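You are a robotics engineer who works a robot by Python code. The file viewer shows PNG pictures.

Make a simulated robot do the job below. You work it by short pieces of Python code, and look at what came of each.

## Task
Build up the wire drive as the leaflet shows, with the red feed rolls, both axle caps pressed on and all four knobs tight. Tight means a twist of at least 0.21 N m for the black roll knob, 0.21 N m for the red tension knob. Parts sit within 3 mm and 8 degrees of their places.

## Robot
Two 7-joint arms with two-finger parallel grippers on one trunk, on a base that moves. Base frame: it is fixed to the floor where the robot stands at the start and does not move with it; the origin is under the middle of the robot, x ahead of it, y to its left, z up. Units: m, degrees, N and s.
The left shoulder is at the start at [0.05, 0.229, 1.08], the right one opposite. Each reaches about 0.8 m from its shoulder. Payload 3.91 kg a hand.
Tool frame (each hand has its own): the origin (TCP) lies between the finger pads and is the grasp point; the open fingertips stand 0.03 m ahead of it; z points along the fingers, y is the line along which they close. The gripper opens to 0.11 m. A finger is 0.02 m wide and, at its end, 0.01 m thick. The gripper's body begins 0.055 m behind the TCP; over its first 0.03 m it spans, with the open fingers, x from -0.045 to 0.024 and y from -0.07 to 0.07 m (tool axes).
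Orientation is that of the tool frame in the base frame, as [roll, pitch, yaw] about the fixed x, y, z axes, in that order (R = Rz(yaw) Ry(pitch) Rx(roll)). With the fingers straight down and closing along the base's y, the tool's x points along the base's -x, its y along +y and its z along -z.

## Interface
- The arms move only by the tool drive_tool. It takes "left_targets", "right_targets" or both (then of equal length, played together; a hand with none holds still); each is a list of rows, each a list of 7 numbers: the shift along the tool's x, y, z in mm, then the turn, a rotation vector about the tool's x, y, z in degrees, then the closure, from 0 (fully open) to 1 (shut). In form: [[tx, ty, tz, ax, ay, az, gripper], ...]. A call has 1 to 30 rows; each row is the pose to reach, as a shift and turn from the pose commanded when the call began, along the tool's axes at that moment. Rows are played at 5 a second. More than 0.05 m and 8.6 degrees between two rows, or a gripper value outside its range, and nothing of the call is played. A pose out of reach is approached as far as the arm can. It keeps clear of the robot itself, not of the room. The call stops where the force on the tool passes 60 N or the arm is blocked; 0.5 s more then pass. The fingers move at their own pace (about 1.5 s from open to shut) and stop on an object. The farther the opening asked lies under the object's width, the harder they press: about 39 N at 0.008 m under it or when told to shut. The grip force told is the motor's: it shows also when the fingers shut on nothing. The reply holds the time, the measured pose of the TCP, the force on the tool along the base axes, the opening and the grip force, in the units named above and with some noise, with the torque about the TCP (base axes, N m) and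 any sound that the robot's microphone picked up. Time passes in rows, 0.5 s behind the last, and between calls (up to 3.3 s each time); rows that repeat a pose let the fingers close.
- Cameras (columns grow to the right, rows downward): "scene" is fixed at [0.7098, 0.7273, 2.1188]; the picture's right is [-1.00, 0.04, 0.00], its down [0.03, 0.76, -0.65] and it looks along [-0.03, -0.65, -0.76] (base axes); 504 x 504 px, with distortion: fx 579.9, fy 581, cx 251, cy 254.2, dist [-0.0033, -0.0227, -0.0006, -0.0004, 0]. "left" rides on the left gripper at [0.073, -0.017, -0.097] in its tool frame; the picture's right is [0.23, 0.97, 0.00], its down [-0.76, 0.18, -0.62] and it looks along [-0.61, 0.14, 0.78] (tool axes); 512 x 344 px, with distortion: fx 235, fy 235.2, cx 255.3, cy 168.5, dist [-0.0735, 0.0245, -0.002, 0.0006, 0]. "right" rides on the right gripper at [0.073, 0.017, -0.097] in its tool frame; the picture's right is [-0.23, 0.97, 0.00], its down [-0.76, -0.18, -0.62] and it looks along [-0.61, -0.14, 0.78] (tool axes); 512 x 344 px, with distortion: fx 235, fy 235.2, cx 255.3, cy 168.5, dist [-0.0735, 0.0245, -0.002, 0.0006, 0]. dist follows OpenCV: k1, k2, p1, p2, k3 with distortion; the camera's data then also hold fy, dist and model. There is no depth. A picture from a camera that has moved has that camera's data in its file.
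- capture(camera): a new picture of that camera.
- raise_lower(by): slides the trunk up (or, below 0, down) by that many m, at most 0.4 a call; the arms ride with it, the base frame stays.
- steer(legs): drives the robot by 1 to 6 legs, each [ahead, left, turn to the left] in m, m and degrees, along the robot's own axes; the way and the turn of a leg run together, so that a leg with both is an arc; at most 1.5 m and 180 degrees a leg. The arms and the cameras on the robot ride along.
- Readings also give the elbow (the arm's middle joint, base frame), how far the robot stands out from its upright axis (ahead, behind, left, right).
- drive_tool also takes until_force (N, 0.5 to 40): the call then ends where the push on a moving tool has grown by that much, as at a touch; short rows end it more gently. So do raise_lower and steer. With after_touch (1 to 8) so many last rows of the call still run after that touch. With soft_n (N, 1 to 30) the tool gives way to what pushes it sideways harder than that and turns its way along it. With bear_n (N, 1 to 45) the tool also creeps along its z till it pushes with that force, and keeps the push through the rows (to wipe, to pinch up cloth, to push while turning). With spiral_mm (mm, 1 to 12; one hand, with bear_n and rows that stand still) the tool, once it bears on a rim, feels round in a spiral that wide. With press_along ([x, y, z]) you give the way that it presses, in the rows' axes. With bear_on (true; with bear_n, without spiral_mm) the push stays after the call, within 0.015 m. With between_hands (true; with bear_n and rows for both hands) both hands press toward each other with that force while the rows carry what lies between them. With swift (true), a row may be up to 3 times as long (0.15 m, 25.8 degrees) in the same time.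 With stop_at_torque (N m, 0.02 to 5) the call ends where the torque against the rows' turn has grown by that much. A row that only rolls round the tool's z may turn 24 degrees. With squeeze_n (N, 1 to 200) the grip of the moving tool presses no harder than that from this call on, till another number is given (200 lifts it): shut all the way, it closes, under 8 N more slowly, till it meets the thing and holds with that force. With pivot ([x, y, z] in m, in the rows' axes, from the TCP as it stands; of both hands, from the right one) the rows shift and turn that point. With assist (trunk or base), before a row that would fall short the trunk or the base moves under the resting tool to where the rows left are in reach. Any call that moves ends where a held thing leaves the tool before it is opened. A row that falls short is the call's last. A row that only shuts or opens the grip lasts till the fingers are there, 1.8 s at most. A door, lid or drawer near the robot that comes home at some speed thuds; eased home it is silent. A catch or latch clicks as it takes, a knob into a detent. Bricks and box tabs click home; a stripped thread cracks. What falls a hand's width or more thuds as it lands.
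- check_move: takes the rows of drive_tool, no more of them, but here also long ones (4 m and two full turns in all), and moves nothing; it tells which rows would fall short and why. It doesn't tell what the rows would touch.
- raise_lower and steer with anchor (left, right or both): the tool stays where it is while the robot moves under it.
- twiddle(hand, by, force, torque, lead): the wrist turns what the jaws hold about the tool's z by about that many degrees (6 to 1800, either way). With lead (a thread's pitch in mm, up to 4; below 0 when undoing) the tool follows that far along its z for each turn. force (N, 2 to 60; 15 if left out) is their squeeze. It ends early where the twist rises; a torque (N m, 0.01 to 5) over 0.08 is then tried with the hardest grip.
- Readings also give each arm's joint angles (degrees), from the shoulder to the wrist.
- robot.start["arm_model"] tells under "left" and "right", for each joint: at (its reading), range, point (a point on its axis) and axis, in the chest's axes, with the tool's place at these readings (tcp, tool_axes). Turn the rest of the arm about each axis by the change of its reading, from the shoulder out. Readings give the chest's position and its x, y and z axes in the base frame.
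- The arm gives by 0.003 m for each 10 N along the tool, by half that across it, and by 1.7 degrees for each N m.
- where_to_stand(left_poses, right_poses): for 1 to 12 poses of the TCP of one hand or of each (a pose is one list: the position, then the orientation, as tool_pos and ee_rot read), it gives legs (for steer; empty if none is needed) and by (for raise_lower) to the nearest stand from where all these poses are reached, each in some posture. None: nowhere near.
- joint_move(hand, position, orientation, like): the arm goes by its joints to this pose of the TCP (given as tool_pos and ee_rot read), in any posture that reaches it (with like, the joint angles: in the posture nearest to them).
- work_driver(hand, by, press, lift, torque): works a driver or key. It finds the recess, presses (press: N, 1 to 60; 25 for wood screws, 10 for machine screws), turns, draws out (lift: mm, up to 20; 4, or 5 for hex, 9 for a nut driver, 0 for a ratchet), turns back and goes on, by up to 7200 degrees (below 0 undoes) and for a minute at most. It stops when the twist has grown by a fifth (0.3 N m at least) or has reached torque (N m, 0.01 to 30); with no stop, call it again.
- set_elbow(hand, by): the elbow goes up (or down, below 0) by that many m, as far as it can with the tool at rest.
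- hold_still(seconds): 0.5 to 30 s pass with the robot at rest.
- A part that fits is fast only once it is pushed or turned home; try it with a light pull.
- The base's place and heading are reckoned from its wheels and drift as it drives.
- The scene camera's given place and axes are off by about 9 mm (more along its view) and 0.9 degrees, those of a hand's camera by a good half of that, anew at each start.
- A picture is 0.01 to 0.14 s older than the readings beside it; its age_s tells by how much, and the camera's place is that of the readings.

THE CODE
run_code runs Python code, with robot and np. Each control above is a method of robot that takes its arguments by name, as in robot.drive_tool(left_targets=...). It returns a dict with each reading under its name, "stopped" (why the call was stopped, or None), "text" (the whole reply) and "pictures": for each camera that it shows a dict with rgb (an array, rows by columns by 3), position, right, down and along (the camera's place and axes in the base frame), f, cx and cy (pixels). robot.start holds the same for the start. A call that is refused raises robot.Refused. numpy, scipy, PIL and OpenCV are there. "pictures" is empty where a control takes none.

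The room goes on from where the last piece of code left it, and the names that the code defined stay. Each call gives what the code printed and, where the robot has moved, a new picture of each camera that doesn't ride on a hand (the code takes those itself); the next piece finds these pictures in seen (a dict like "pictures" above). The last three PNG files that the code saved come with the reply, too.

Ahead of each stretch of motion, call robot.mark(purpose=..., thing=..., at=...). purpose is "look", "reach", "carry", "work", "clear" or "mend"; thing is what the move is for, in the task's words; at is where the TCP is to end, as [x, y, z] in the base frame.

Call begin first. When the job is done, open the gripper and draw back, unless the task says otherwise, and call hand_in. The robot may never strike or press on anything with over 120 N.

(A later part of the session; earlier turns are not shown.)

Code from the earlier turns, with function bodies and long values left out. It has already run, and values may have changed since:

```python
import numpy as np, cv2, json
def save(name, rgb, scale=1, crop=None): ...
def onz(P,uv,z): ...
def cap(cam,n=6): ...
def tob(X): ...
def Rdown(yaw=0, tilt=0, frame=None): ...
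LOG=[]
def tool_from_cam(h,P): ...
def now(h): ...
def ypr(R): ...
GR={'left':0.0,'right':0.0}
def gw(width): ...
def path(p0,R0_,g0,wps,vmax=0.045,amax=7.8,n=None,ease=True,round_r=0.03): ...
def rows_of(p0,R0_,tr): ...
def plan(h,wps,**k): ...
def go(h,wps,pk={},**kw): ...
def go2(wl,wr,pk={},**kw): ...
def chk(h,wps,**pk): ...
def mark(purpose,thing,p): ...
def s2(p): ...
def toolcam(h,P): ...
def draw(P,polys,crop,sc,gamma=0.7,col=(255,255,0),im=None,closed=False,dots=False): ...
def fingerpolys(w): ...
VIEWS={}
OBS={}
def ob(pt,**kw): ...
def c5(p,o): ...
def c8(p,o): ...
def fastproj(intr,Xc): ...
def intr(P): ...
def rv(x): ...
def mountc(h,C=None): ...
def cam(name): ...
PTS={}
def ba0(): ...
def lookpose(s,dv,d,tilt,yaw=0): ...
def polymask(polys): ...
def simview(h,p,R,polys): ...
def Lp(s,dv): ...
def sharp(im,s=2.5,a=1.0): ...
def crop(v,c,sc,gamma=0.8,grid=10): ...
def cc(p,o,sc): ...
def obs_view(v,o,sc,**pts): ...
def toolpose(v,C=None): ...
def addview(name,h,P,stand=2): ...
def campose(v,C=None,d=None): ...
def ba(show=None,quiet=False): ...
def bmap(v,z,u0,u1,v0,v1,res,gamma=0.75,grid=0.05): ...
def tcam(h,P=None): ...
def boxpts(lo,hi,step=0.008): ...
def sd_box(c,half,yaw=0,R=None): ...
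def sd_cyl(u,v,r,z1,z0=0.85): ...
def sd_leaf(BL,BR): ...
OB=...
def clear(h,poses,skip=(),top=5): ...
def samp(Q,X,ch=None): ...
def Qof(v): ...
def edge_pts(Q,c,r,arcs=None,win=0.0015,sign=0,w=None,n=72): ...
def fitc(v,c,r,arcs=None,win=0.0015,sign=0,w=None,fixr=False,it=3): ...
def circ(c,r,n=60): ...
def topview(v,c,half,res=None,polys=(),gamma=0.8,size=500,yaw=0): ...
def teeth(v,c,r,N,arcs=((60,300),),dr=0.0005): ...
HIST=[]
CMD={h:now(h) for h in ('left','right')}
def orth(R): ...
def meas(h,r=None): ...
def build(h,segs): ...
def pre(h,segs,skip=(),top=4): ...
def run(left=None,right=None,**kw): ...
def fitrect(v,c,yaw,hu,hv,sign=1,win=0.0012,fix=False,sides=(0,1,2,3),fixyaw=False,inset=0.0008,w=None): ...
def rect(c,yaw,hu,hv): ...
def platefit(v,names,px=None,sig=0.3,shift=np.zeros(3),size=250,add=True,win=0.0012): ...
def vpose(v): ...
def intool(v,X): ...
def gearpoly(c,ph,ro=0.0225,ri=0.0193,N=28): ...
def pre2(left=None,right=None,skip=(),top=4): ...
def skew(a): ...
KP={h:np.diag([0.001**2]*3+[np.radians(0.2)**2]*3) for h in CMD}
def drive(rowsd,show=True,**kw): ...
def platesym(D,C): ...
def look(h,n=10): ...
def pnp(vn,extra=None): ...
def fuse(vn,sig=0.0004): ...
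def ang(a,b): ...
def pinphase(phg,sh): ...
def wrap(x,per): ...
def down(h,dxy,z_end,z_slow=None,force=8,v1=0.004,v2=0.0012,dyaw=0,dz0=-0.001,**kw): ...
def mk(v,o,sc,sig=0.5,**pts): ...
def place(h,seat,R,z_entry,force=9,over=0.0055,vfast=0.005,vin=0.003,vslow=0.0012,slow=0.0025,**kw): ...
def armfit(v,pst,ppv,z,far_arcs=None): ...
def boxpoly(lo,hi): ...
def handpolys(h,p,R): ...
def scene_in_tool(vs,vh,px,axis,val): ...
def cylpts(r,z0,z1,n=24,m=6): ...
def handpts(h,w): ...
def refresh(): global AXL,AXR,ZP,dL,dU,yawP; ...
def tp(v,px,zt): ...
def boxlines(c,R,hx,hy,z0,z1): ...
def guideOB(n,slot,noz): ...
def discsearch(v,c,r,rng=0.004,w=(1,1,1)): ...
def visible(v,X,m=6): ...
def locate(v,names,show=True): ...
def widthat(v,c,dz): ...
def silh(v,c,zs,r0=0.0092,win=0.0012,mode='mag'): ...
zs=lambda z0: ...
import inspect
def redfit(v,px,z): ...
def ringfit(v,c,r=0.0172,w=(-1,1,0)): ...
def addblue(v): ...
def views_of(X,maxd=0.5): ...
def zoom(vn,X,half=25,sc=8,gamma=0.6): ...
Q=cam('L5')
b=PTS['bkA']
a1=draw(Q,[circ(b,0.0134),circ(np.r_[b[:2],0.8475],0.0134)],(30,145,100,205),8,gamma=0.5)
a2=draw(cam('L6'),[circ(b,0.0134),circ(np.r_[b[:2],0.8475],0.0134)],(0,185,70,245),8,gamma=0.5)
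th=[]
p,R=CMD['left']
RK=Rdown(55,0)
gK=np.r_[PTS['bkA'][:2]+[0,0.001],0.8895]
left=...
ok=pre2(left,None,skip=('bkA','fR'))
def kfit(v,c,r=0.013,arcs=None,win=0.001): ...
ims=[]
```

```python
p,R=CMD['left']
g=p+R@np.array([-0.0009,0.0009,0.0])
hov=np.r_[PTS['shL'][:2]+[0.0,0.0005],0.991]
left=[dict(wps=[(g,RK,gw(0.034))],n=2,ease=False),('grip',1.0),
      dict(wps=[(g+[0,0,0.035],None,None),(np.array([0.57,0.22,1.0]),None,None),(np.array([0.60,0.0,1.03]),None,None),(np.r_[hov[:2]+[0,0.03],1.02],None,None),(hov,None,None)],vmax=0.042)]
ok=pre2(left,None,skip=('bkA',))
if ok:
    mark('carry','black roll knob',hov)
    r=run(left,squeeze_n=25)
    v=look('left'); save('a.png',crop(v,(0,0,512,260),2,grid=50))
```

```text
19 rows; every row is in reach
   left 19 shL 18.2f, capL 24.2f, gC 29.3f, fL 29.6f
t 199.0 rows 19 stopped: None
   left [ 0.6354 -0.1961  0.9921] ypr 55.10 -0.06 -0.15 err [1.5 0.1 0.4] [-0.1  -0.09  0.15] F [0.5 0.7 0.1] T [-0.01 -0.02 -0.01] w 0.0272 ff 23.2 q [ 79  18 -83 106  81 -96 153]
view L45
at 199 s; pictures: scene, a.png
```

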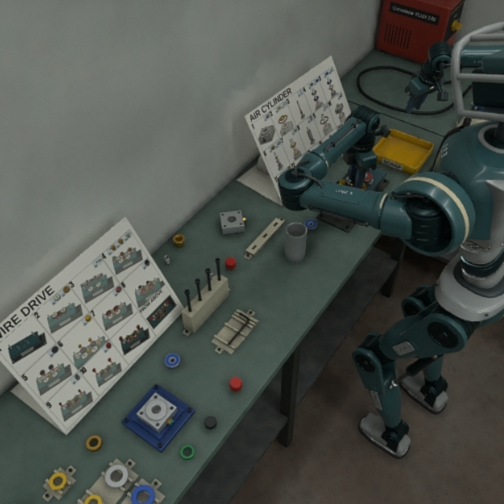

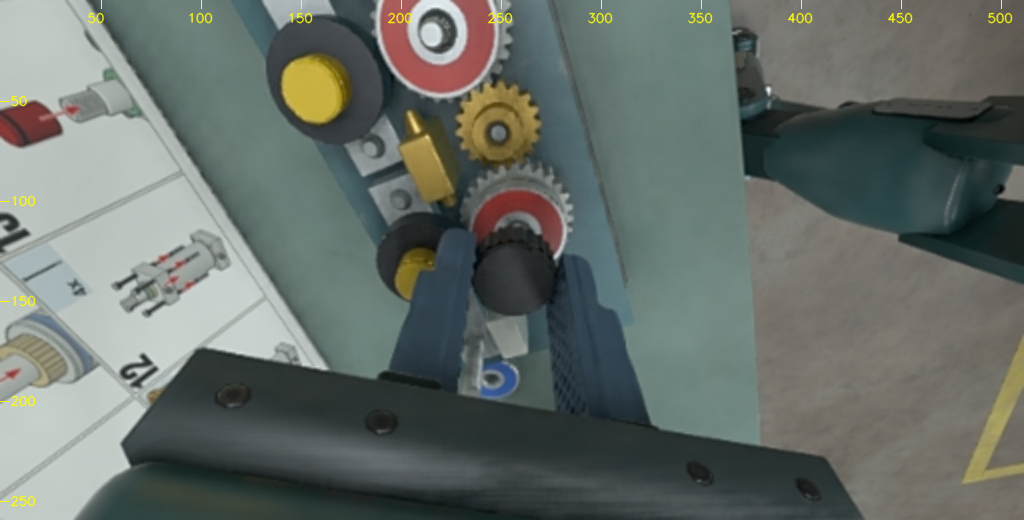

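```python
OB.pop('bkA',None)
def addcap(v,n,arcs=None):
    c0=PTS.get('cap'+n,np.r_[PTS['ax'+n][:2],0.9436]); PTS['cap'+n]=c0
    c,r_,e=fitc(v,c0,0.009,w=(-1,-1,2),win=0.002,arcs=arcs); print('  cap',n,((c-c0)*1e3).round(1)[:2],round(r_*1e3,2),round(e,2)); return c,r_
im=locate(v,['pin','shR','pvL','pvR'])
c,r_=addcap(v,'R')
cr,rr,e=fitc(v,np.r_[PTS['shL'][:2],0.9314],0.0173,w=(-1,1,0),arcs=[(-75,75)],win=0.002,fixr=True); print('left red ring',(cr-PTS['shL'])*1e3,e)
pv,Rv=vpose(v)
for zt in (0.020,0.021,0.022):
    c0=onz(cam(v),(256,139),pv[2]-zt); ck,rk,e=fitc(v,c0,0.0133,win=0.001); print(zt,round(rk*1e3,2),round(e,2),(intool(v,ck)*1e3).round(2),((ck-PTS['shL'])*1e3).round(2))
save('b.png',np.hstack([im,topview(v,c,0.013,polys=[circ(c,r_)],size=200)]))
save('c.png',np.hstack([topview(v,ck,0.02,polys=[circ(ck,rk)],size=500,gamma=0.5),topview(v,cr,0.025,polys=[circ(cr,rr)],size=500,gamma=0.5)]))
```

```text
pin [-0.3  2.6] r 2.52 e 0.03;   shR [-0.2  2.7] r 3.02 e 0.03;   pvL [-0.3  2.7] r 2.18 e 0.09;   pvR [-0.1  2.5] r 2.43 e 0.06;
pnp L45 [ 0.2 -2.6 -0. ] [-0.01 -0.01 -0.01] res 0.6 pose [ 0.6344 -0.1991  0.9912] cmd [ 0.6336 -0.1965  0.9911]
  cap R [0.3 0.1] 9.12 0.09
left red ring [ -0.06637256  -0.0654828  -11.43947199] 0.02663309873542942
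0.02 13.85 0.18 [ 1.88  0.28 20.  ] [-0.21 -3.47 28.4 ]
0.021 13.96 0.2 [ 1.3   0.43 21.  ] [ 0.  -2.9 27.4]
0.022 14.07 0.2 [ 0.72  0.58 22.  ] [ 0.21 -2.34 26.4 ]
at 199 s; pictures: b.png, c.png
```

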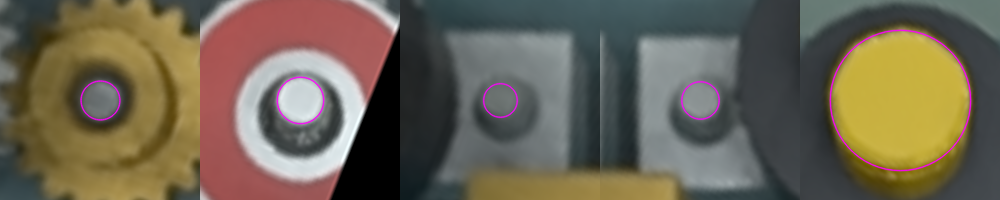

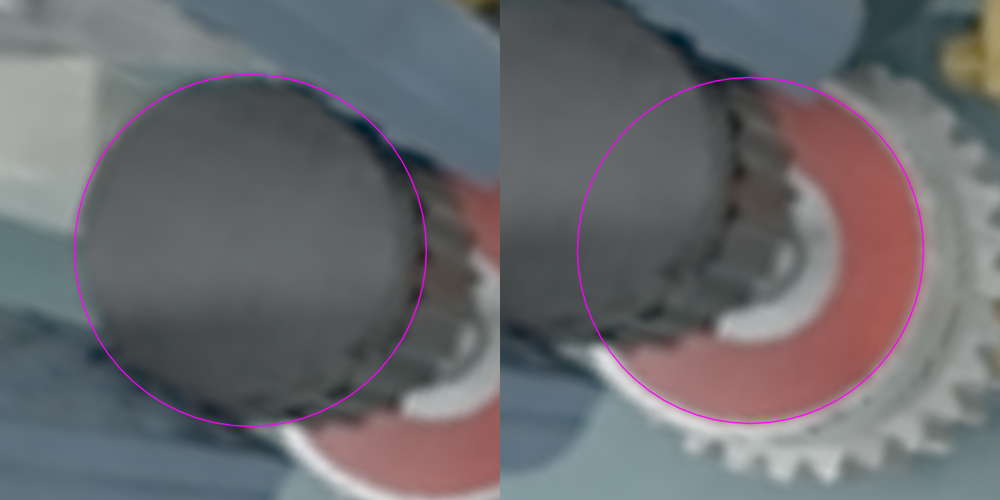

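```python
def toolcirc(vn,ct,r):
    pv,Rv=vpose(vn); return circ(pv+Rv@np.array(ct),r)
ims=[]
for vn,ct in (('L44',(-0.0009,0.001,0.0214)),('L45',(0.0,0.0001,0.0214))):
    ct=np.array(ct)
    ims.append(draw(cam(vn),[toolcirc(vn,ct,0.0133),toolcirc(vn,ct+[0,0,0.012],0.014)],(228,105,285,165),9,gamma=0.5))
    pv,Rv=vpose(vn); c,r_,e=fitc(vn,pv+Rv@ct,0.0133,arcs=[(140,220)],fixr=True,sign=1,win=0.0015); print(vn,(intool(vn,c)*1e3).round(2),e)
save('a.png',np.hstack(ims))
```

```text
L44 [-0.85  1.02 21.4 ] 0.08336428223865879
L45 [ 0.29  0.42 21.4 ] 0.06838438299753657
at 199 s; pictures: a.png
```

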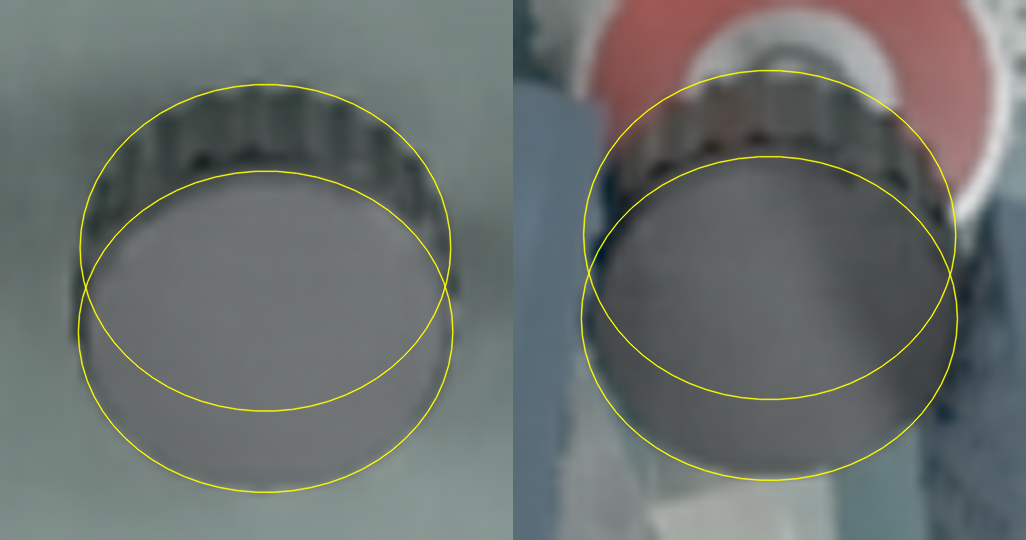

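```python
fuse(v,0.0002)
heldK=np.array([0.0002,0.0003,0.0214])
seat=np.r_[PTS['shL'][:2]+[-0.0003,-0.0002],0.9314+0.019]-RK@heldK
print(CMD['left'][0],seat)
mark('carry','black roll knob',seat+[0,0,0.008])
r=run([dict(wps=[(np.r_[seat[:2],0.9865],RK,None)],vmax=0.003,ease=False),dict(wps=[(seat-[0,0,0.002],None,None)],vmax=0.0015,ease=False)],until_force=5)
v=look('left'); im=locate(v,['pin','pvL','pvR']); save('b.png',im)
def knobfit(v,ct=heldK,r=0.0133):
    pv,Rv=vpose(v); c,r_,e=fitc(v,pv+Rv@ct,r,arcs=[(130,230)],fixr=True,sign=1,win=0.0015); return c
c=knobfit(v); print((intool(v,c)*1e3).round(2),c,((c-PTS['shL'])*1e3).round(2))
save('a.png',draw(cam(v),[toolcirc(v,heldK,0.0133),toolcirc(v,heldK+[0,0,0.012],0.014)],(180,60,330,200),6,gamma=0.5))
```

```text
[ 0.63434082 -0.19877367  0.99113239] [ 0.63342091 -0.19724964  0.9718    ]
t 201.8 rows 14 stopped: stopped in row 11 (left hand): the force on the tool changed by as much as was asked; the commanded pose now lies on the row's line, as far along as the tool got
   left [ 0.6334 -0.1944  0.9771] ypr 55.13 -0.13 -0.08 err [-0.3  2.5  0. ] [-0.18 -0.05  0.16] F [0.4 0.2 1.4] T [ 0.02 -0.05  0.04] w 0.0272 ff 23.0 q [ 78  18 -84 107  79 -95 153]
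view L46
   pin [-0.6  0.7] r 2.53 e 0.03;   pvL [-0.4  0.7] r 2.36 e 0.08;   pvR [-0.7  0.7] r 2.38 e 0.04;
pnp L46 [ 0.5 -0.7  0. ] [-0.04 -0.01  0.02] res 0.6 pose [ 0.6338 -0.1966  0.9773] cmd [ 0.6334 -0.197   0.9773]
[ 0.39  0.38 21.4 ] [ 0.6332672  -0.19670624  0.95586384] [-0.09  0.34 13.02]
at 202 s; pictures: scene, b.png, a.png
```

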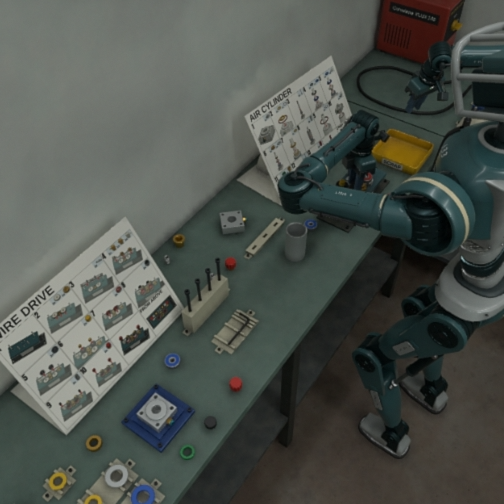

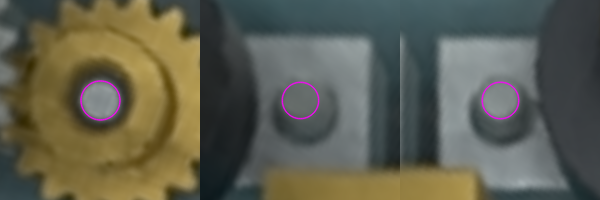

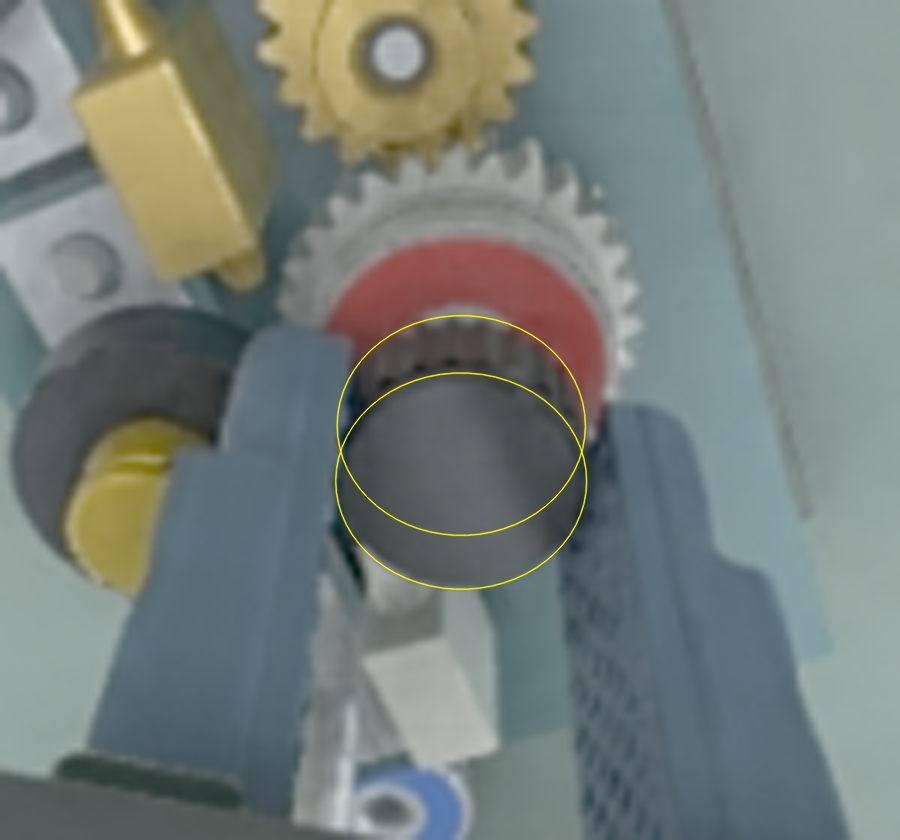

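```python
fuse(v,0.0002)
p,R=CMD['left']
for z in (0.977,0.972):
    print(z); print(clear('left',[(np.r_[p[:2],z],Rdown(y,0),gw(0.036)) for y in range(55,-305,-15)]))
angs=[10]+list(np.arange(33,305,23))+[312]
rows=[[0,0,0,0,0,float(a),1.0] for a in angs]
print(angs)
print(robot.check_move(left_targets=rows)['text'].split('\n')[0:3])
```

```text
0.977
capL 3.4f, axL 8.6f, gC 10.6f, gW 11.2f, shL 13.1f
0.972
capL 0.6f, axL 5.3f, gC 5.6f, gW 6.7f, fL 10.6f
[10, np.int64(33), np.int64(56), np.int64(79), np.int64(102), np.int64(125), np.int64(148), np.int64(171), np.int64(194), np.int64(217), np.int64(240), np.int64(263), np.int64(286), 312]
['every row is in reach']
at 202 s; pictures: scene
```

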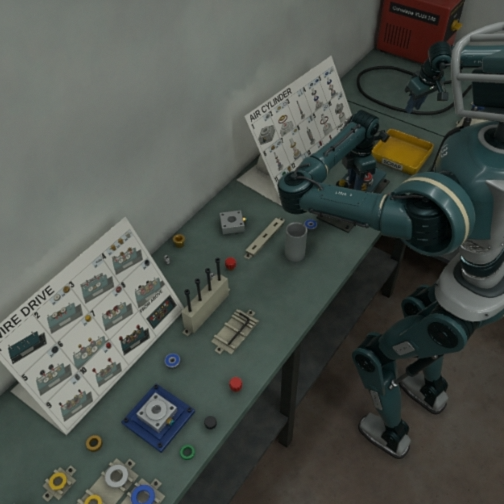

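```python
def resync(h,r):
    LOG.append(r); p,R,p2,R2=meas(h,r); pm=(p+p2)/2; Rm=orth(R+R2)
    HIST.append(dict(h=h,p=p,R=R,p2=p2,R2=R2,pc=pm,Rc=Rm,chest=tob(r['chest position']),t=r['clock']))
    CMD[h]=(pm,Rm); KP[h]=np.diag([0.002**2]*3+[np.radians(0.3)**2]*3)
    known=('clock','left_','right_','trunk','robot x','stands','chest','right joints allow','stops so far')
    print('t',r['clock'],'stopped:',r['stopped'])
    for l in r['text'].split('\n'):
        if not l.startswith(known): print('  >',l)
    print('  ',h,pm.round(4),'ypr %.2f %.2f %.2f'%tuple(ypr(Rm)),'F',np.round(tob(r[h+'_wrist_force']),1),'T',np.round(tob(r[h+'_torque']),2),'w',r[h+'_grip_width'],'ff',r[h+'_finger_force'],'q',np.round(r[h+'_joint angles']).astype(int))
mark('work','black roll knob',p+[0,0,-0.002])
r=robot.drive_tool(left_targets=rows,bear_n=4,stop_at_torque=0.2); resync('left',r)
v=look('left'); save('a.png',crop(v,(0,0,512,260),2,grid=50))
```

```text
Traceback (most recent call last):
  File "code129", line 11, in <module>
    r=robot.drive_tool(left_targets=rows,bear_n=4,stop_at_torque=0.2); resync('left',r)
Refused: row 14 steps farther than a row can; nothing moved
at 202 s; pictures: scene
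```

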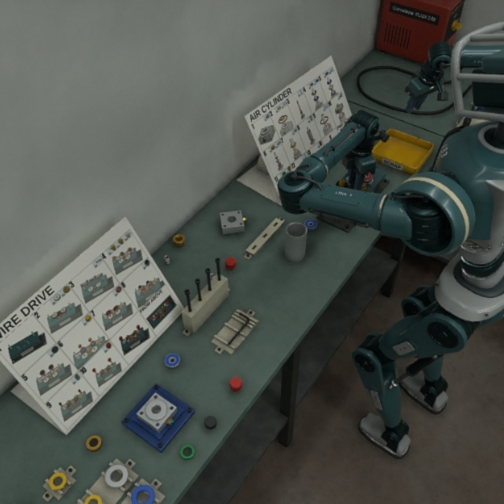

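```python
def spin(total,g=1.0,step=23.):
    n=int(np.ceil(abs(total)/step+1)); w=np.ones(n); w[0]=w[-1]=0.5
    return [[0,0,0,0,0,float(a),g] for a in np.cumsum(w)/w.sum()*total]
rows=spin(310)
r=robot.drive_tool(left_targets=rows,bear_n=4,stop_at_torque=0.2); resync('left',r)
v=look('left'); save('a.png',crop(v,(0,0,512,260),2,grid=50))
```

```text
t 205.5 stopped: None
  > left joints allow a turn about the tool's z of: [10.0, -330.0]
   left [ 0.6324 -0.1943  0.9752] ypr 104.85 0.03 0.16 F [-1.6 -1.2  1.5] T [-0.03  0.02  0.04] w 0.0272 ff 22.7 q [  85   18  -92  107   84  -88 -156]
view L47
at 205 s; pictures: scene, a.png
```

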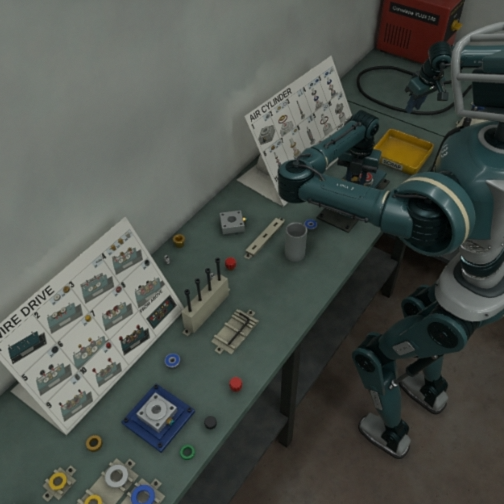

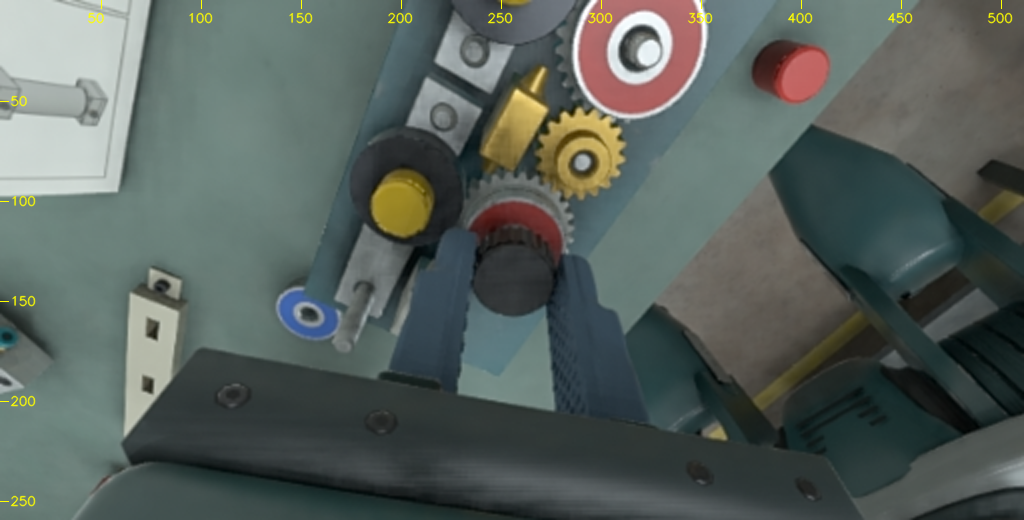

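```python
im=locate(v,['pin','shR','pvL','pvR','stL']); save('b.png',im)
c=knobfit(v); print((intool(v,c)*1e3).round(2),c,((c-PTS['shL'])*1e3).round(2))
save('a.png',draw(cam(v),[toolcirc(v,heldK,0.0133),toolcirc(v,heldK+[0,0,0.012],0.014)],(180,60,330,200),6,gamma=0.5))
```

```text
pin [-0.8  2. ] r 2.56 e 0.03;   shR [-1.   2.3] r 2.95 e 0.04;   pvL [-1.   2.2] r 2.56 e 0.05;   pvR [-1.2  2.1] r 2.54 e 0.04;   stL [-0.6  1.4] r 3.35 e 0.15;
pnp L47 [ 0.8 -2.3  0.6] [ 0.   -0.07  0.18] res 1.2 pose [ 0.6332 -0.1966  0.9758] cmd [ 0.6324 -0.1943  0.9752]
[ 0.09  0.26 21.4 ] [ 0.63294888 -0.19680038  0.95439755] [-0.41  0.24 11.56]
at 205 s; pictures: b.png, a.png
```

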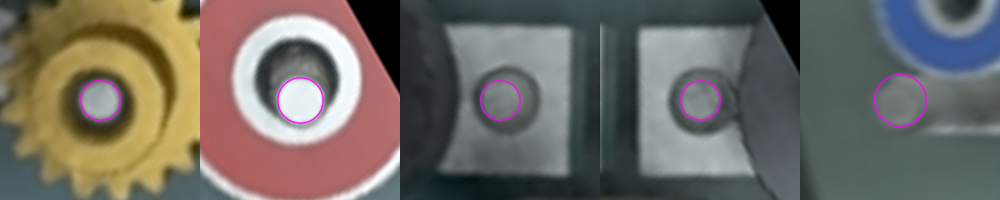

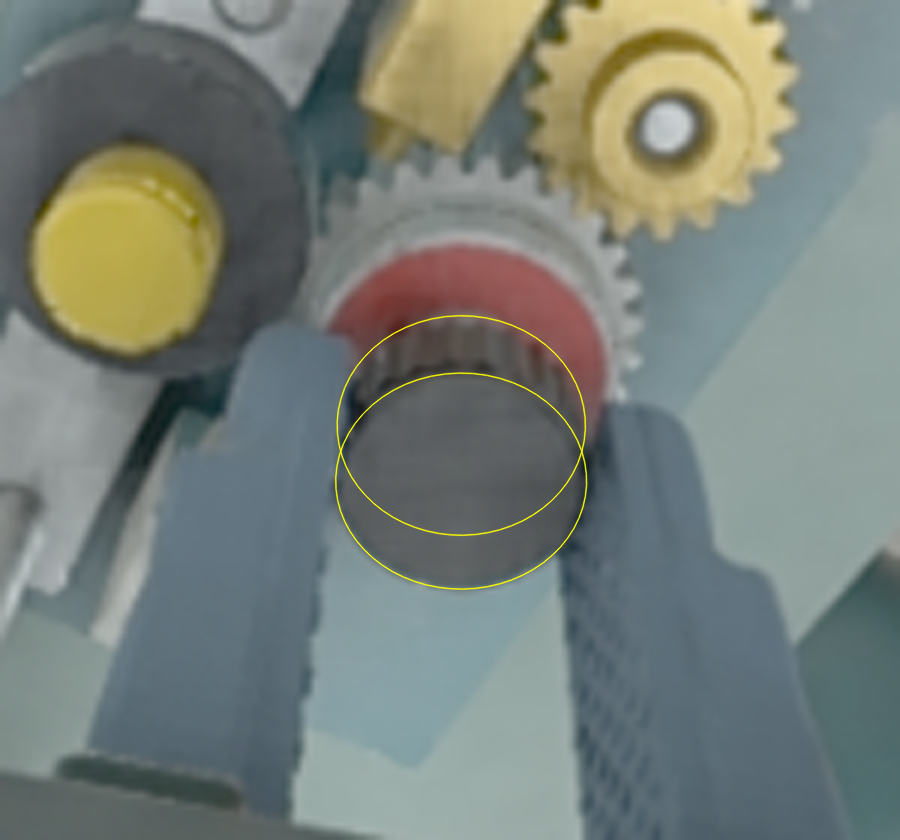

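```python
fuse(v,0.0002)
p,R=CMD['left']
tgt=np.r_[PTS['shL'][:2],p[2]+0.0026]; d=R.T@(tgt-p)*1000; print(d)
go=gw(0.035)
back=spin(-255,go)
rows=[[0,0,0,0,0,0,go]]+[[*(d*min(1,(i+1)/4)),0,0,w[5],go] for i,w in enumerate(back)]
mark('work','black roll knob',tgt)
r=drive({'left':rows})
r=robot.twiddle(hand='left',by=1500,force=15,torque=0.3,lead=1.25); resync('left',r)
v=look('left'); save('a.png',crop(v,(0,0,512,260),2,grid=50))
```

```text
[ 0.44982433 -0.03835291 -2.60027306]
t 208.8 rows 14 stopped: None
   left [ 0.6334 -0.195   0.9767] ypr 0.22 -0.12 -0.02 err [ 0.   2.3 -1.8] [-0.05 -0.07  0.28] F [ 0.4 -1.1  0.2] T [0.01 0.05 0.  ] w 0.035 ff 0.1 q [ 74  17 -81 107  77 -98  97]
t 269.5 stopped: None
  > fingers rolled: 790.0
  > strokes: 5
   left [ 0.6327 -0.1966  0.9761] ypr 109.54 0.17 0.28 F [-0.2 -0.  -1. ] T [ 0.03 -0.03  0.  ] w 0.0947 ff 0.1 q [  76   17  -82  106   79  -97 -153]
view L48
at 270 s; pictures: scene, a.png
```

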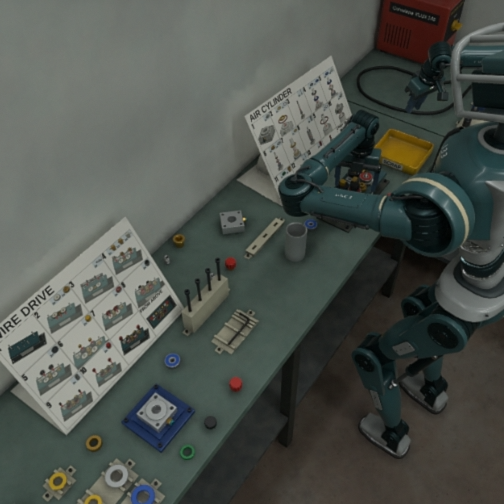

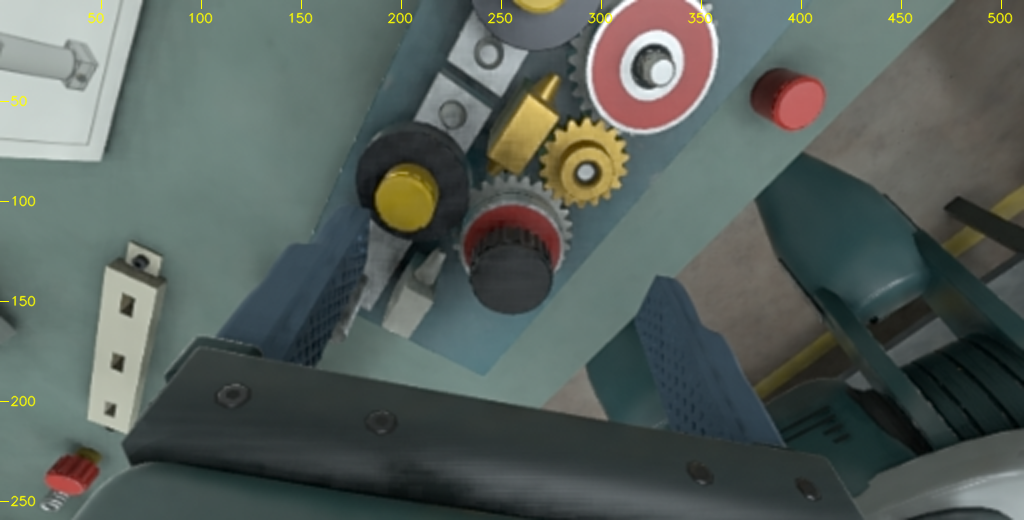

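```python
print(r['text'])
im=locate(v,['pin','shR','pvL','pvR']); save('b.png',im)
def knobtop(v,ax,z0,r=0.0133,arcs=[(120,240)],sign=1):
    """height of a knob's top that lies on a known axis"""
    z=z0
    for i in range(3):
        c,r_,e=fitc(v,np.r_[ax[:2],z],r,arcs=arcs,fixr=True,sign=sign,win=0.0015); cp=cam(v)['position']; d=c-cp
        t=((ax[:2]-cp[:2])@d[:2])/(d[:2]@d[:2]); X=cp+d*t; z=X[2]
    return X,((X-ax)*1e3)[:2].round(2),round(e,2)
for vv,z0 in (('L46',0.9555),('L47',0.954),('L48',0.952)): print(vv,knobtop(vv,PTS['shL'],z0))
X=knobtop(v,PTS['shL'],0.952)[0]
save('a.png',draw(cam(v),[circ(X,0.0133),circ(X-[0,0,0.012],0.014),circ(np.r_[PTS['axL'][:2],0.9436],0.009)],(160,60,330,200),6,gamma=0.5))
```

```text
clock: 269.5
left_tool_pos: [0.3821, -0.541, 0.9767]
left_ee_rot: [179.8, 0.2, -108.0]
left_wrist_force: [-0.2, 0.1, -1.0]
left_mean force: [-2.47, 1.46, 0.65]
left_torque: [0.01, -0.04, 0.0]
left_grip_width: 0.0947
left_finger_force: 0.1
left_joint angles: [76.1, 17.4, -82.2, 106.2, 78.6, -97.1, -152.9]
left_elbow: [0.5783, -0.317, 1.1333]
right_tool_pos: [0.1575, -0.8132, 1.0355]
right_ee_rot: [179.9, 15.0, 120.1]
right_wrist_force: [0.1, 0.0, 0.2]
right_mean force: [-0.04, 0.13, -0.18]
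right_torque: [-0.01, 0.02, 0.02]
right_grip_width: 0.0257
right_finger_force: 0.1
right_joint angles: [101.3, 75.2, -99.5, 118.6, -99.1, 81.4, -123.9]
right_elbow: [-0.1644, -0.7277, 1.2208]
trunk travel left (down, up): [-0.425, 0.078]
robot x, y, heading: [0.124, -0.2666, -47.9]
stands out: [0.459, 0.295, 0.357, 0.588]
chest position: [0.1244, -0.2654, 1.2016]
chest axes: [[0.6721, -0.7405, 0.0], [0.7405, 0.6721, 0.0], [0.0, 0.0, 1.0]]
stops so far: 1
fingers rolled: 790.0
strokes: 5
   pin [-0.9  1.5] r 2.59 e 0.04;   shR [-1.1  1.6] r 2.93 e 0.05;   pvL [-0.6  0.6] r 3.37 e 0.11;   pvR [-1.2  1.6] r 2.53 e 0.05;
pnp L48 [ 1.  -1.6  0.6] [ 0.   -0.02  0.18] res 4.4 pose [ 0.6336 -0.1982  0.9767] cmd [ 0.6327 -0.1966  0.9761]
L46 (array([ 0.63314616, -0.19695915,  0.95624788]), array([-0.21,  0.08]), 0.08)
L47 (array([ 0.63315106, -0.19715763,  0.95496552]), array([-0.21, -0.12]), 0.04)
L48 (array([ 0.63326334, -0.19710564,  0.95276262]), array([-0.1 , -0.06]), 0.07)
at 270 s; pictures: b.png, a.png
```

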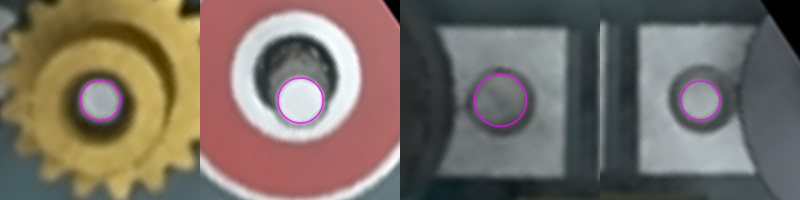

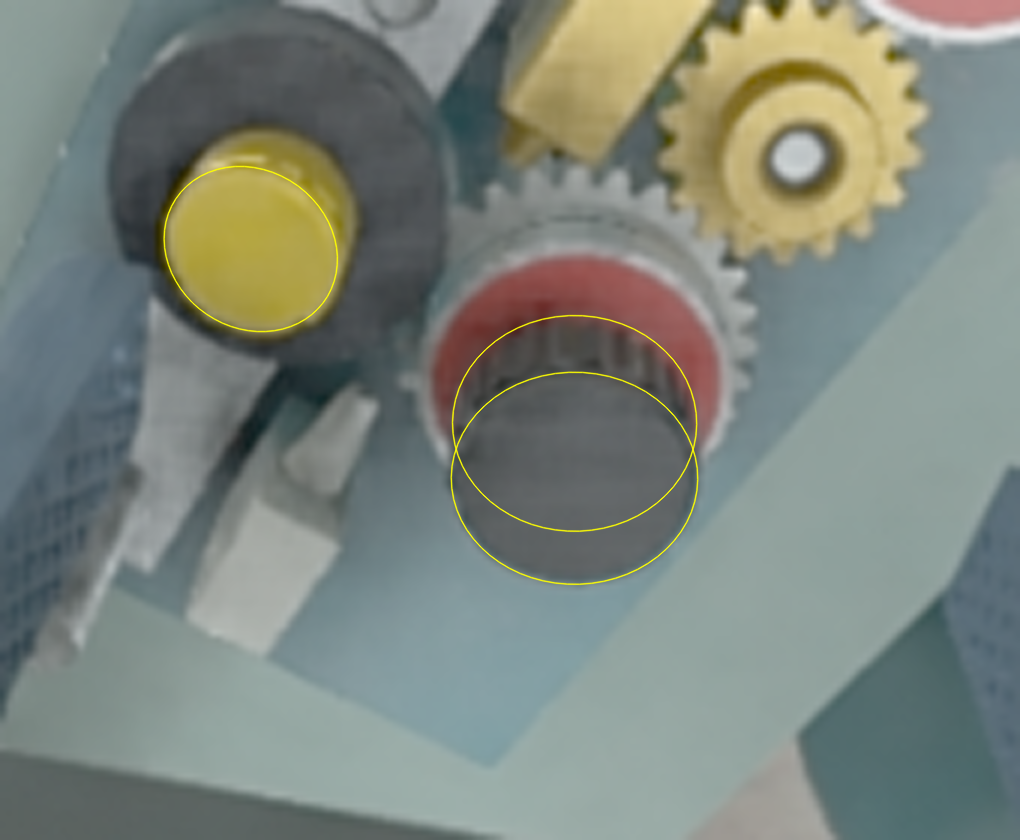

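```python
OBS['pvL'].pop(v,None); pnp(v); fuse(v,0.0002); GR['left']=0.0
def back(deg,w_open,dxyz=(0,0,0),h='left'):
    p,R=CMD[h]; d=R.T@np.array(dxyz,float)*1000; go=gw(w_open)
    rows=[[0,0,0,0,0,0,go]]+[[*(d*min(1,(i+1)/4)),0,0,w[5],go] for i,w in enumerate(spin(-deg,go,23.5))]
    return drive({h:rows})
def stroke(deg,lead=1.25,sq=8,tq=0.12,step=23.5,h='left',shut=True):
    rows=([[0,0,0,0,0,0,1.0]] if shut else [])+[[0,0,w[5]/360*lead,0,0,w[5],1.0] for w in spin(deg,1.0,step)]
    p0,R0_=CMD[h]; P0=KP[h].copy()
    r=robot.drive_tool(**{h+'_targets':rows},squeeze_n=sq,stop_at_torque=tq); resync(h,r); GR[h]=1.0
    Rm=CMD[h][1]; a=(ypr(R0_)[0]-ypr(Rm)[0])%360
    if a>350: a-=360
    CMD[h]=(p0-[0,0,a/360*lead/1000],orth(R0_@rv([0,0,np.radians(a)]))); KP[h]=P0+np.diag([0.0007**2]*3+[np.radians(0.2)**2]*3)
    print('   turned %.1f'%a); return r
p,R=CMD['left']; print(p)
mark('work','black roll knob',np.r_[PTS['shL'][:2],p[2]-0.001])
r=back(305,0.034,np.r_[PTS['shL'][:2]-p[:2],0])
r=stroke(305)
```

```text
pnp L48 [ 1.1 -1.6  0.5] [-0.03 -0.    0.04] res 0.6 pose [ 0.6338 -0.1982  0.9766] cmd [ 0.6327 -0.1966  0.9761]
[ 0.63380765 -0.19818443  0.976513  ]
t 275.1 rows 15 stopped: None
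   left [ 0.633  -0.1942  0.975 ] ypr 54.68 -0.41 0.05 err [-0.7  2.6 -0.7] [-0.31  0.02  0.12] F [-0.4  0.3 -0.8] T [-0.04 -0.    0.03] w 0.0336 ff 0.0 q [  71   17  -77  107   75 -102  151]
t 279.2 stopped: None
  > left joints allow a turn about the tool's z of: [20.0, -330.0]
   left [ 0.6329 -0.1951  0.975 ] ypr 109.68 -0.12 0.57 F [ 1.8 -2.9  0.4] T [-0.01 -0.07  0.08] w 0.0262 ff 6.7 q [  84   18  -92  106   84  -88 -152]
   turned 304.9
at 279 s; pictures: scene
```

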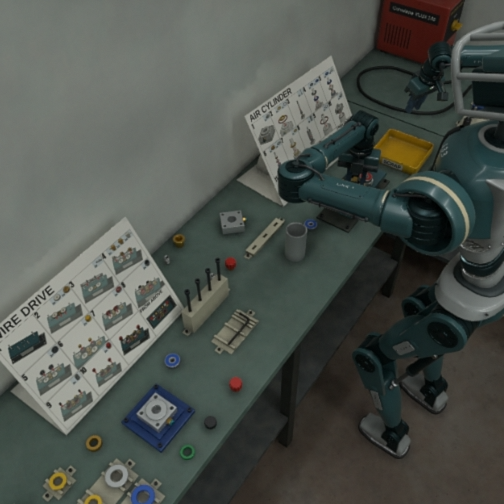

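```python
v=look('left'); im=locate(v,['pin','shR','pvR']); save('b.png',im)
print(knobtop(v,PTS['shL'],0.952))
X=knobtop(v,PTS['shL'],0.952)[0]
save('a.png',draw(cam(v),[circ(X,0.0133),circ(X-[0,0,0.012],0.014),circ(np.r_[PTS['axL'][:2],0.9436],0.009)],(160,60,330,200),6,gamma=0.5))
print(LOG[-1]['text'][:300])
```

```text
view L49
   pin [-0.9  2.3] r 2.55 e 0.03;   shR [-1.1  2.4] r 2.97 e 0.04;   pvR [-1.2  2.3] r 2.50 e 0.03;
pnp L49 [ 1.1 -2.4  0.4] [-0.02 -0.    0.05] res 0.5 pose [ 0.634  -0.1974  0.9754] cmd [ 0.6333 -0.1968  0.9751]
(array([ 0.6334029 , -0.19701234,  0.95155754]), array([0.04, 0.03]), 0.1)
clock: 279.2
left_tool_pos: [0.3834, -0.5403, 0.9757]
left_ee_rot: [179.4, -0.1, -107.9]
left_wrist_force: [-0.3, -3.4, 0.4]
left_torque: [-0.05, -0.05, 0.08]
left_grip_width: 0.0262
left_finger_force: 6.7
left_joint angles: [84.5, 18.3, -91.8, 106.5, 84.3, -87.8, -151.7]
left_elbow: [0.5859, -0.319
at 279 s; pictures: b.png, a.png
```

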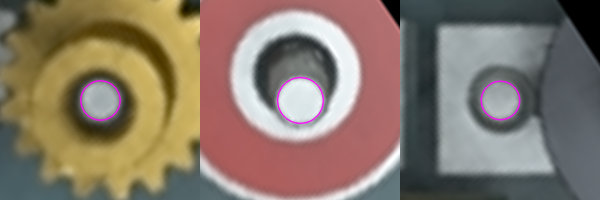

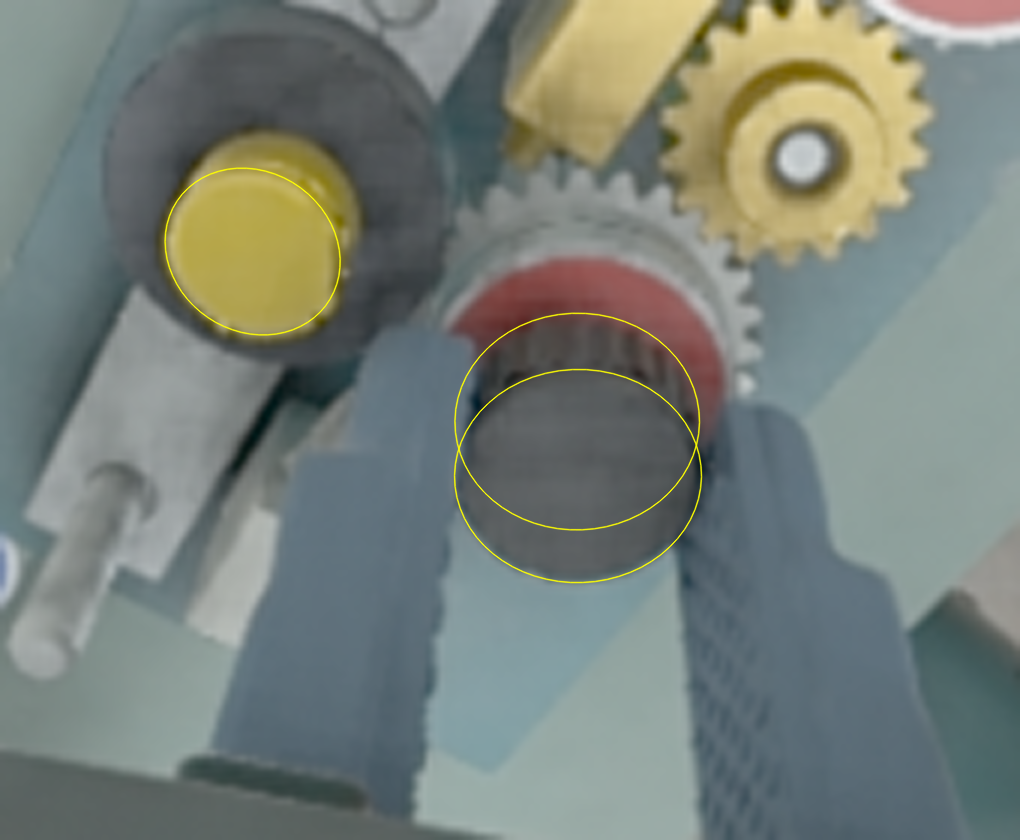

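```python
def ft(h='left',n=20):
    F=[];T=[]
    for i in range(n):
        r=robot.capture(camera=h); F.append(r[h+'_wrist_force']); T.append(r[h+'_torque'])
    F=np.array(F);T=np.array(T); print('F',tob(F.mean(0)).round(2),'T',tob(T.mean(0)).round(3),'sdT',T.std(0).round(3),'clock',r['clock'],'w',r[h+'_grip_width'])
    return T.mean(0)[2]
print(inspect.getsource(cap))
ft()
```

```text
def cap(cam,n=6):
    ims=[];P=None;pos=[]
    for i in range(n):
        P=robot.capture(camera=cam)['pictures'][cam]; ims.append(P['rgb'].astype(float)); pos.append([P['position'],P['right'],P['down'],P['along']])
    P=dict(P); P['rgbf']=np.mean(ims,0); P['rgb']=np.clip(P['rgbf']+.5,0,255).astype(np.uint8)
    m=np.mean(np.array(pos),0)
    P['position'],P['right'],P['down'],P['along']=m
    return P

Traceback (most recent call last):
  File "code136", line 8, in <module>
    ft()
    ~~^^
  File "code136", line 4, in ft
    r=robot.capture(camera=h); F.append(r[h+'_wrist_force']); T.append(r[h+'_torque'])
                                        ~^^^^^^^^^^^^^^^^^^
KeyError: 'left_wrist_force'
at 279 s; pictures: none, as the robot has not moved
```

```python
fuse(v,0.0002); p,R=CMD['left']
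mark('work','black roll knob',np.r_[PTS['shL'][:2],p[2]-0.001])
r=back(305,0.034,np.r_[(PTS['shL'][:2]-p[:2])*0.7,0.0003])
r=stroke(305,sq=12)
```

```text
t 283.0 rows 15 stopped: None
   left [ 0.6323 -0.1929  0.9755] ypr 54.74 -0.54 0.18 err [-1.   3.5  0.5] [-0.08  0.03  0.02] F [ 0.8  0.2 -0.8] T [ 0.    0.03 -0.02] w 0.0346 ff 0.0 q [  71   17  -77  107   75 -101  151]
t 285.1 stopped: stopped in row 4 (left hand): the torque grew by the amount asked; the commanded pose is now the measured one
  > left joints allow a turn about the tool's z of: [280.0, -60.0]
  > stopped in row 4 (left hand): the torque grew by the amount asked; the commanded pose is now the measured one
   left [ 0.6336 -0.1959  0.9756] ypr 17.67 0.03 -0.14 F [ 0.7  0.1 -0.7] T [-0.04 -0.06  0.01] w 0.0261 ff 9.4 q [  73   17  -79  107   76 -100  114]
   turned 37.0
at 285 s; pictures: scene
```

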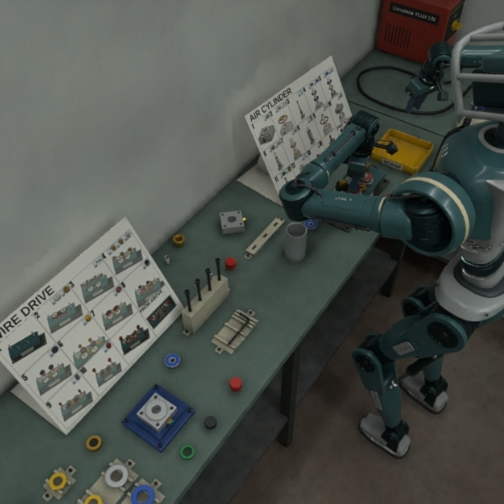

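```python
def tighten(deg=58,n=29,sq=25,tq=0.32,h='left',lead=1.25):
    rows=[[0,0,0,0,0,0,1.0]]+[[0,0,a/360*lead,0,0,float(a),1.0] for a in np.linspace(0,deg,n+1)[1:]]
    p0,R0_=CMD[h]; P0=KP[h].copy()
    r=robot.drive_tool(**{h+'_targets':rows},squeeze_n=sq,stop_at_torque=tq); resync(h,r); GR[h]=1.0
    Rm=CMD[h][1]; a=(ypr(R0_)[0]-ypr(Rm)[0]+10)%360-10
    CMD[h]=(p0-[0,0,a/360*lead/1000],orth(R0_@rv([0,0,np.radians(a)]))); KP[h]=P0+np.diag([0.0007**2]*3+[np.radians(0.2)**2]*3)
    print('   turned %.1f'%a); return r
r=tighten()
```

```text
t 291.7 stopped: None
  > left joints allow a turn about the tool's z of: [230.0, -120.0]
   left [ 0.6335 -0.1961  0.9762] ypr -39.83 0.27 -0.22 F [-0.4  0.7  0.7] T [-0.   -0.01  0.26] w 0.0261 ff 21.8 q [ 77  18 -83 107  78 -96  58]
   turned 57.5
at 292 s; pictures: scene
```

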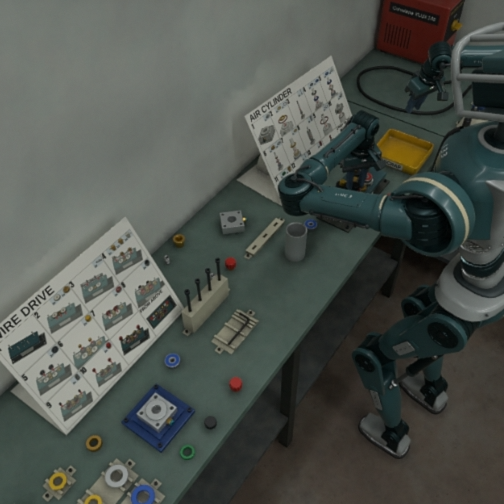

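```python
v0=look('left')
r=tighten(deg=24,n=12,sq=200,tq=0.12)
v=look('left')
save('a.png',np.hstack([crop(x,(228,100,285,165),9,gamma=0.45) for x in (v0,v)]))
```

```text
view L50
t 295.3 stopped: None
  > left joints allow a turn about the tool's z of: [200.0, -140.0]
   left [ 0.6329 -0.1965  0.976 ] ypr -63.69 0.28 -0.11 F [-1.4 -0.5 -0.1] T [ 0.03 -0.08  0.29] w 0.0257 ff 38.1 q [ 78  18 -84 107  79 -95  34]
   turned 23.9
view L51
at 295 s; pictures: scene, a.png
```

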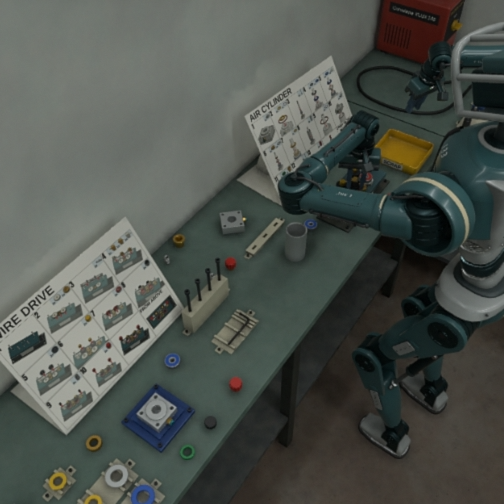

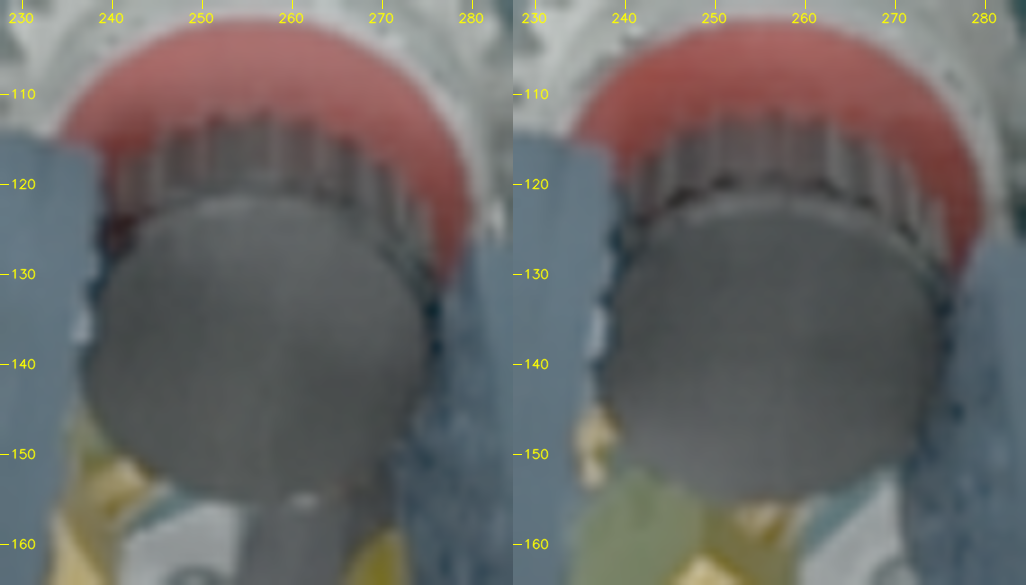

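```python
im=locate(v,['pin','stL']); addblue(v); pnp(v); save('b.png',im)
print(knobtop(v,PTS['shL'],0.951))
S=cap('scene',8)
Q=dict(cam('S0')); Q['rgbf']=S['rgbf']
print(onz(Q,(210.3,422.0),0.8666), onz(Q,(235.7,381.5),0.8795),PTS['rkB'])
save('a.png',draw(Q,[circ(np.array([0.567,0.595,0.8666]),0.0134),circ(PTS['rkB'],0.015)],(165,365,265,465),9))
```

```text
pin [ 2.3 -0.6] r 2.94 e 0.25;   stL [-3.1  0.2] r 2.98 e 0.17;
pnp L51 [-1.   1.7  2.5] [ 0.16  0.03 -2.46] res 1.0 pose [ 0.6322 -0.195   0.9782] cmd [ 0.6335 -0.1968  0.9753]
  blue [ 5.6 -0.2] 17.5 0.07
pnp L51 [-0.5  0.4  2.5] [ 0.    0.69 -0.7 ] res 7.5 pose [ 0.6327 -0.1962  0.9782] cmd [ 0.6335 -0.1968  0.9753]
(array([ 0.63288589, -0.19740831,  0.95250197]), array([-0.47, -0.37]), 0.07)
[0.5649358  0.59466607 0.8666    ] [0.57246152 0.4852497  0.8795    ] [0.57280339 0.48674755 0.8795219 ]
at 295 s; pictures: b.png, a.png
```

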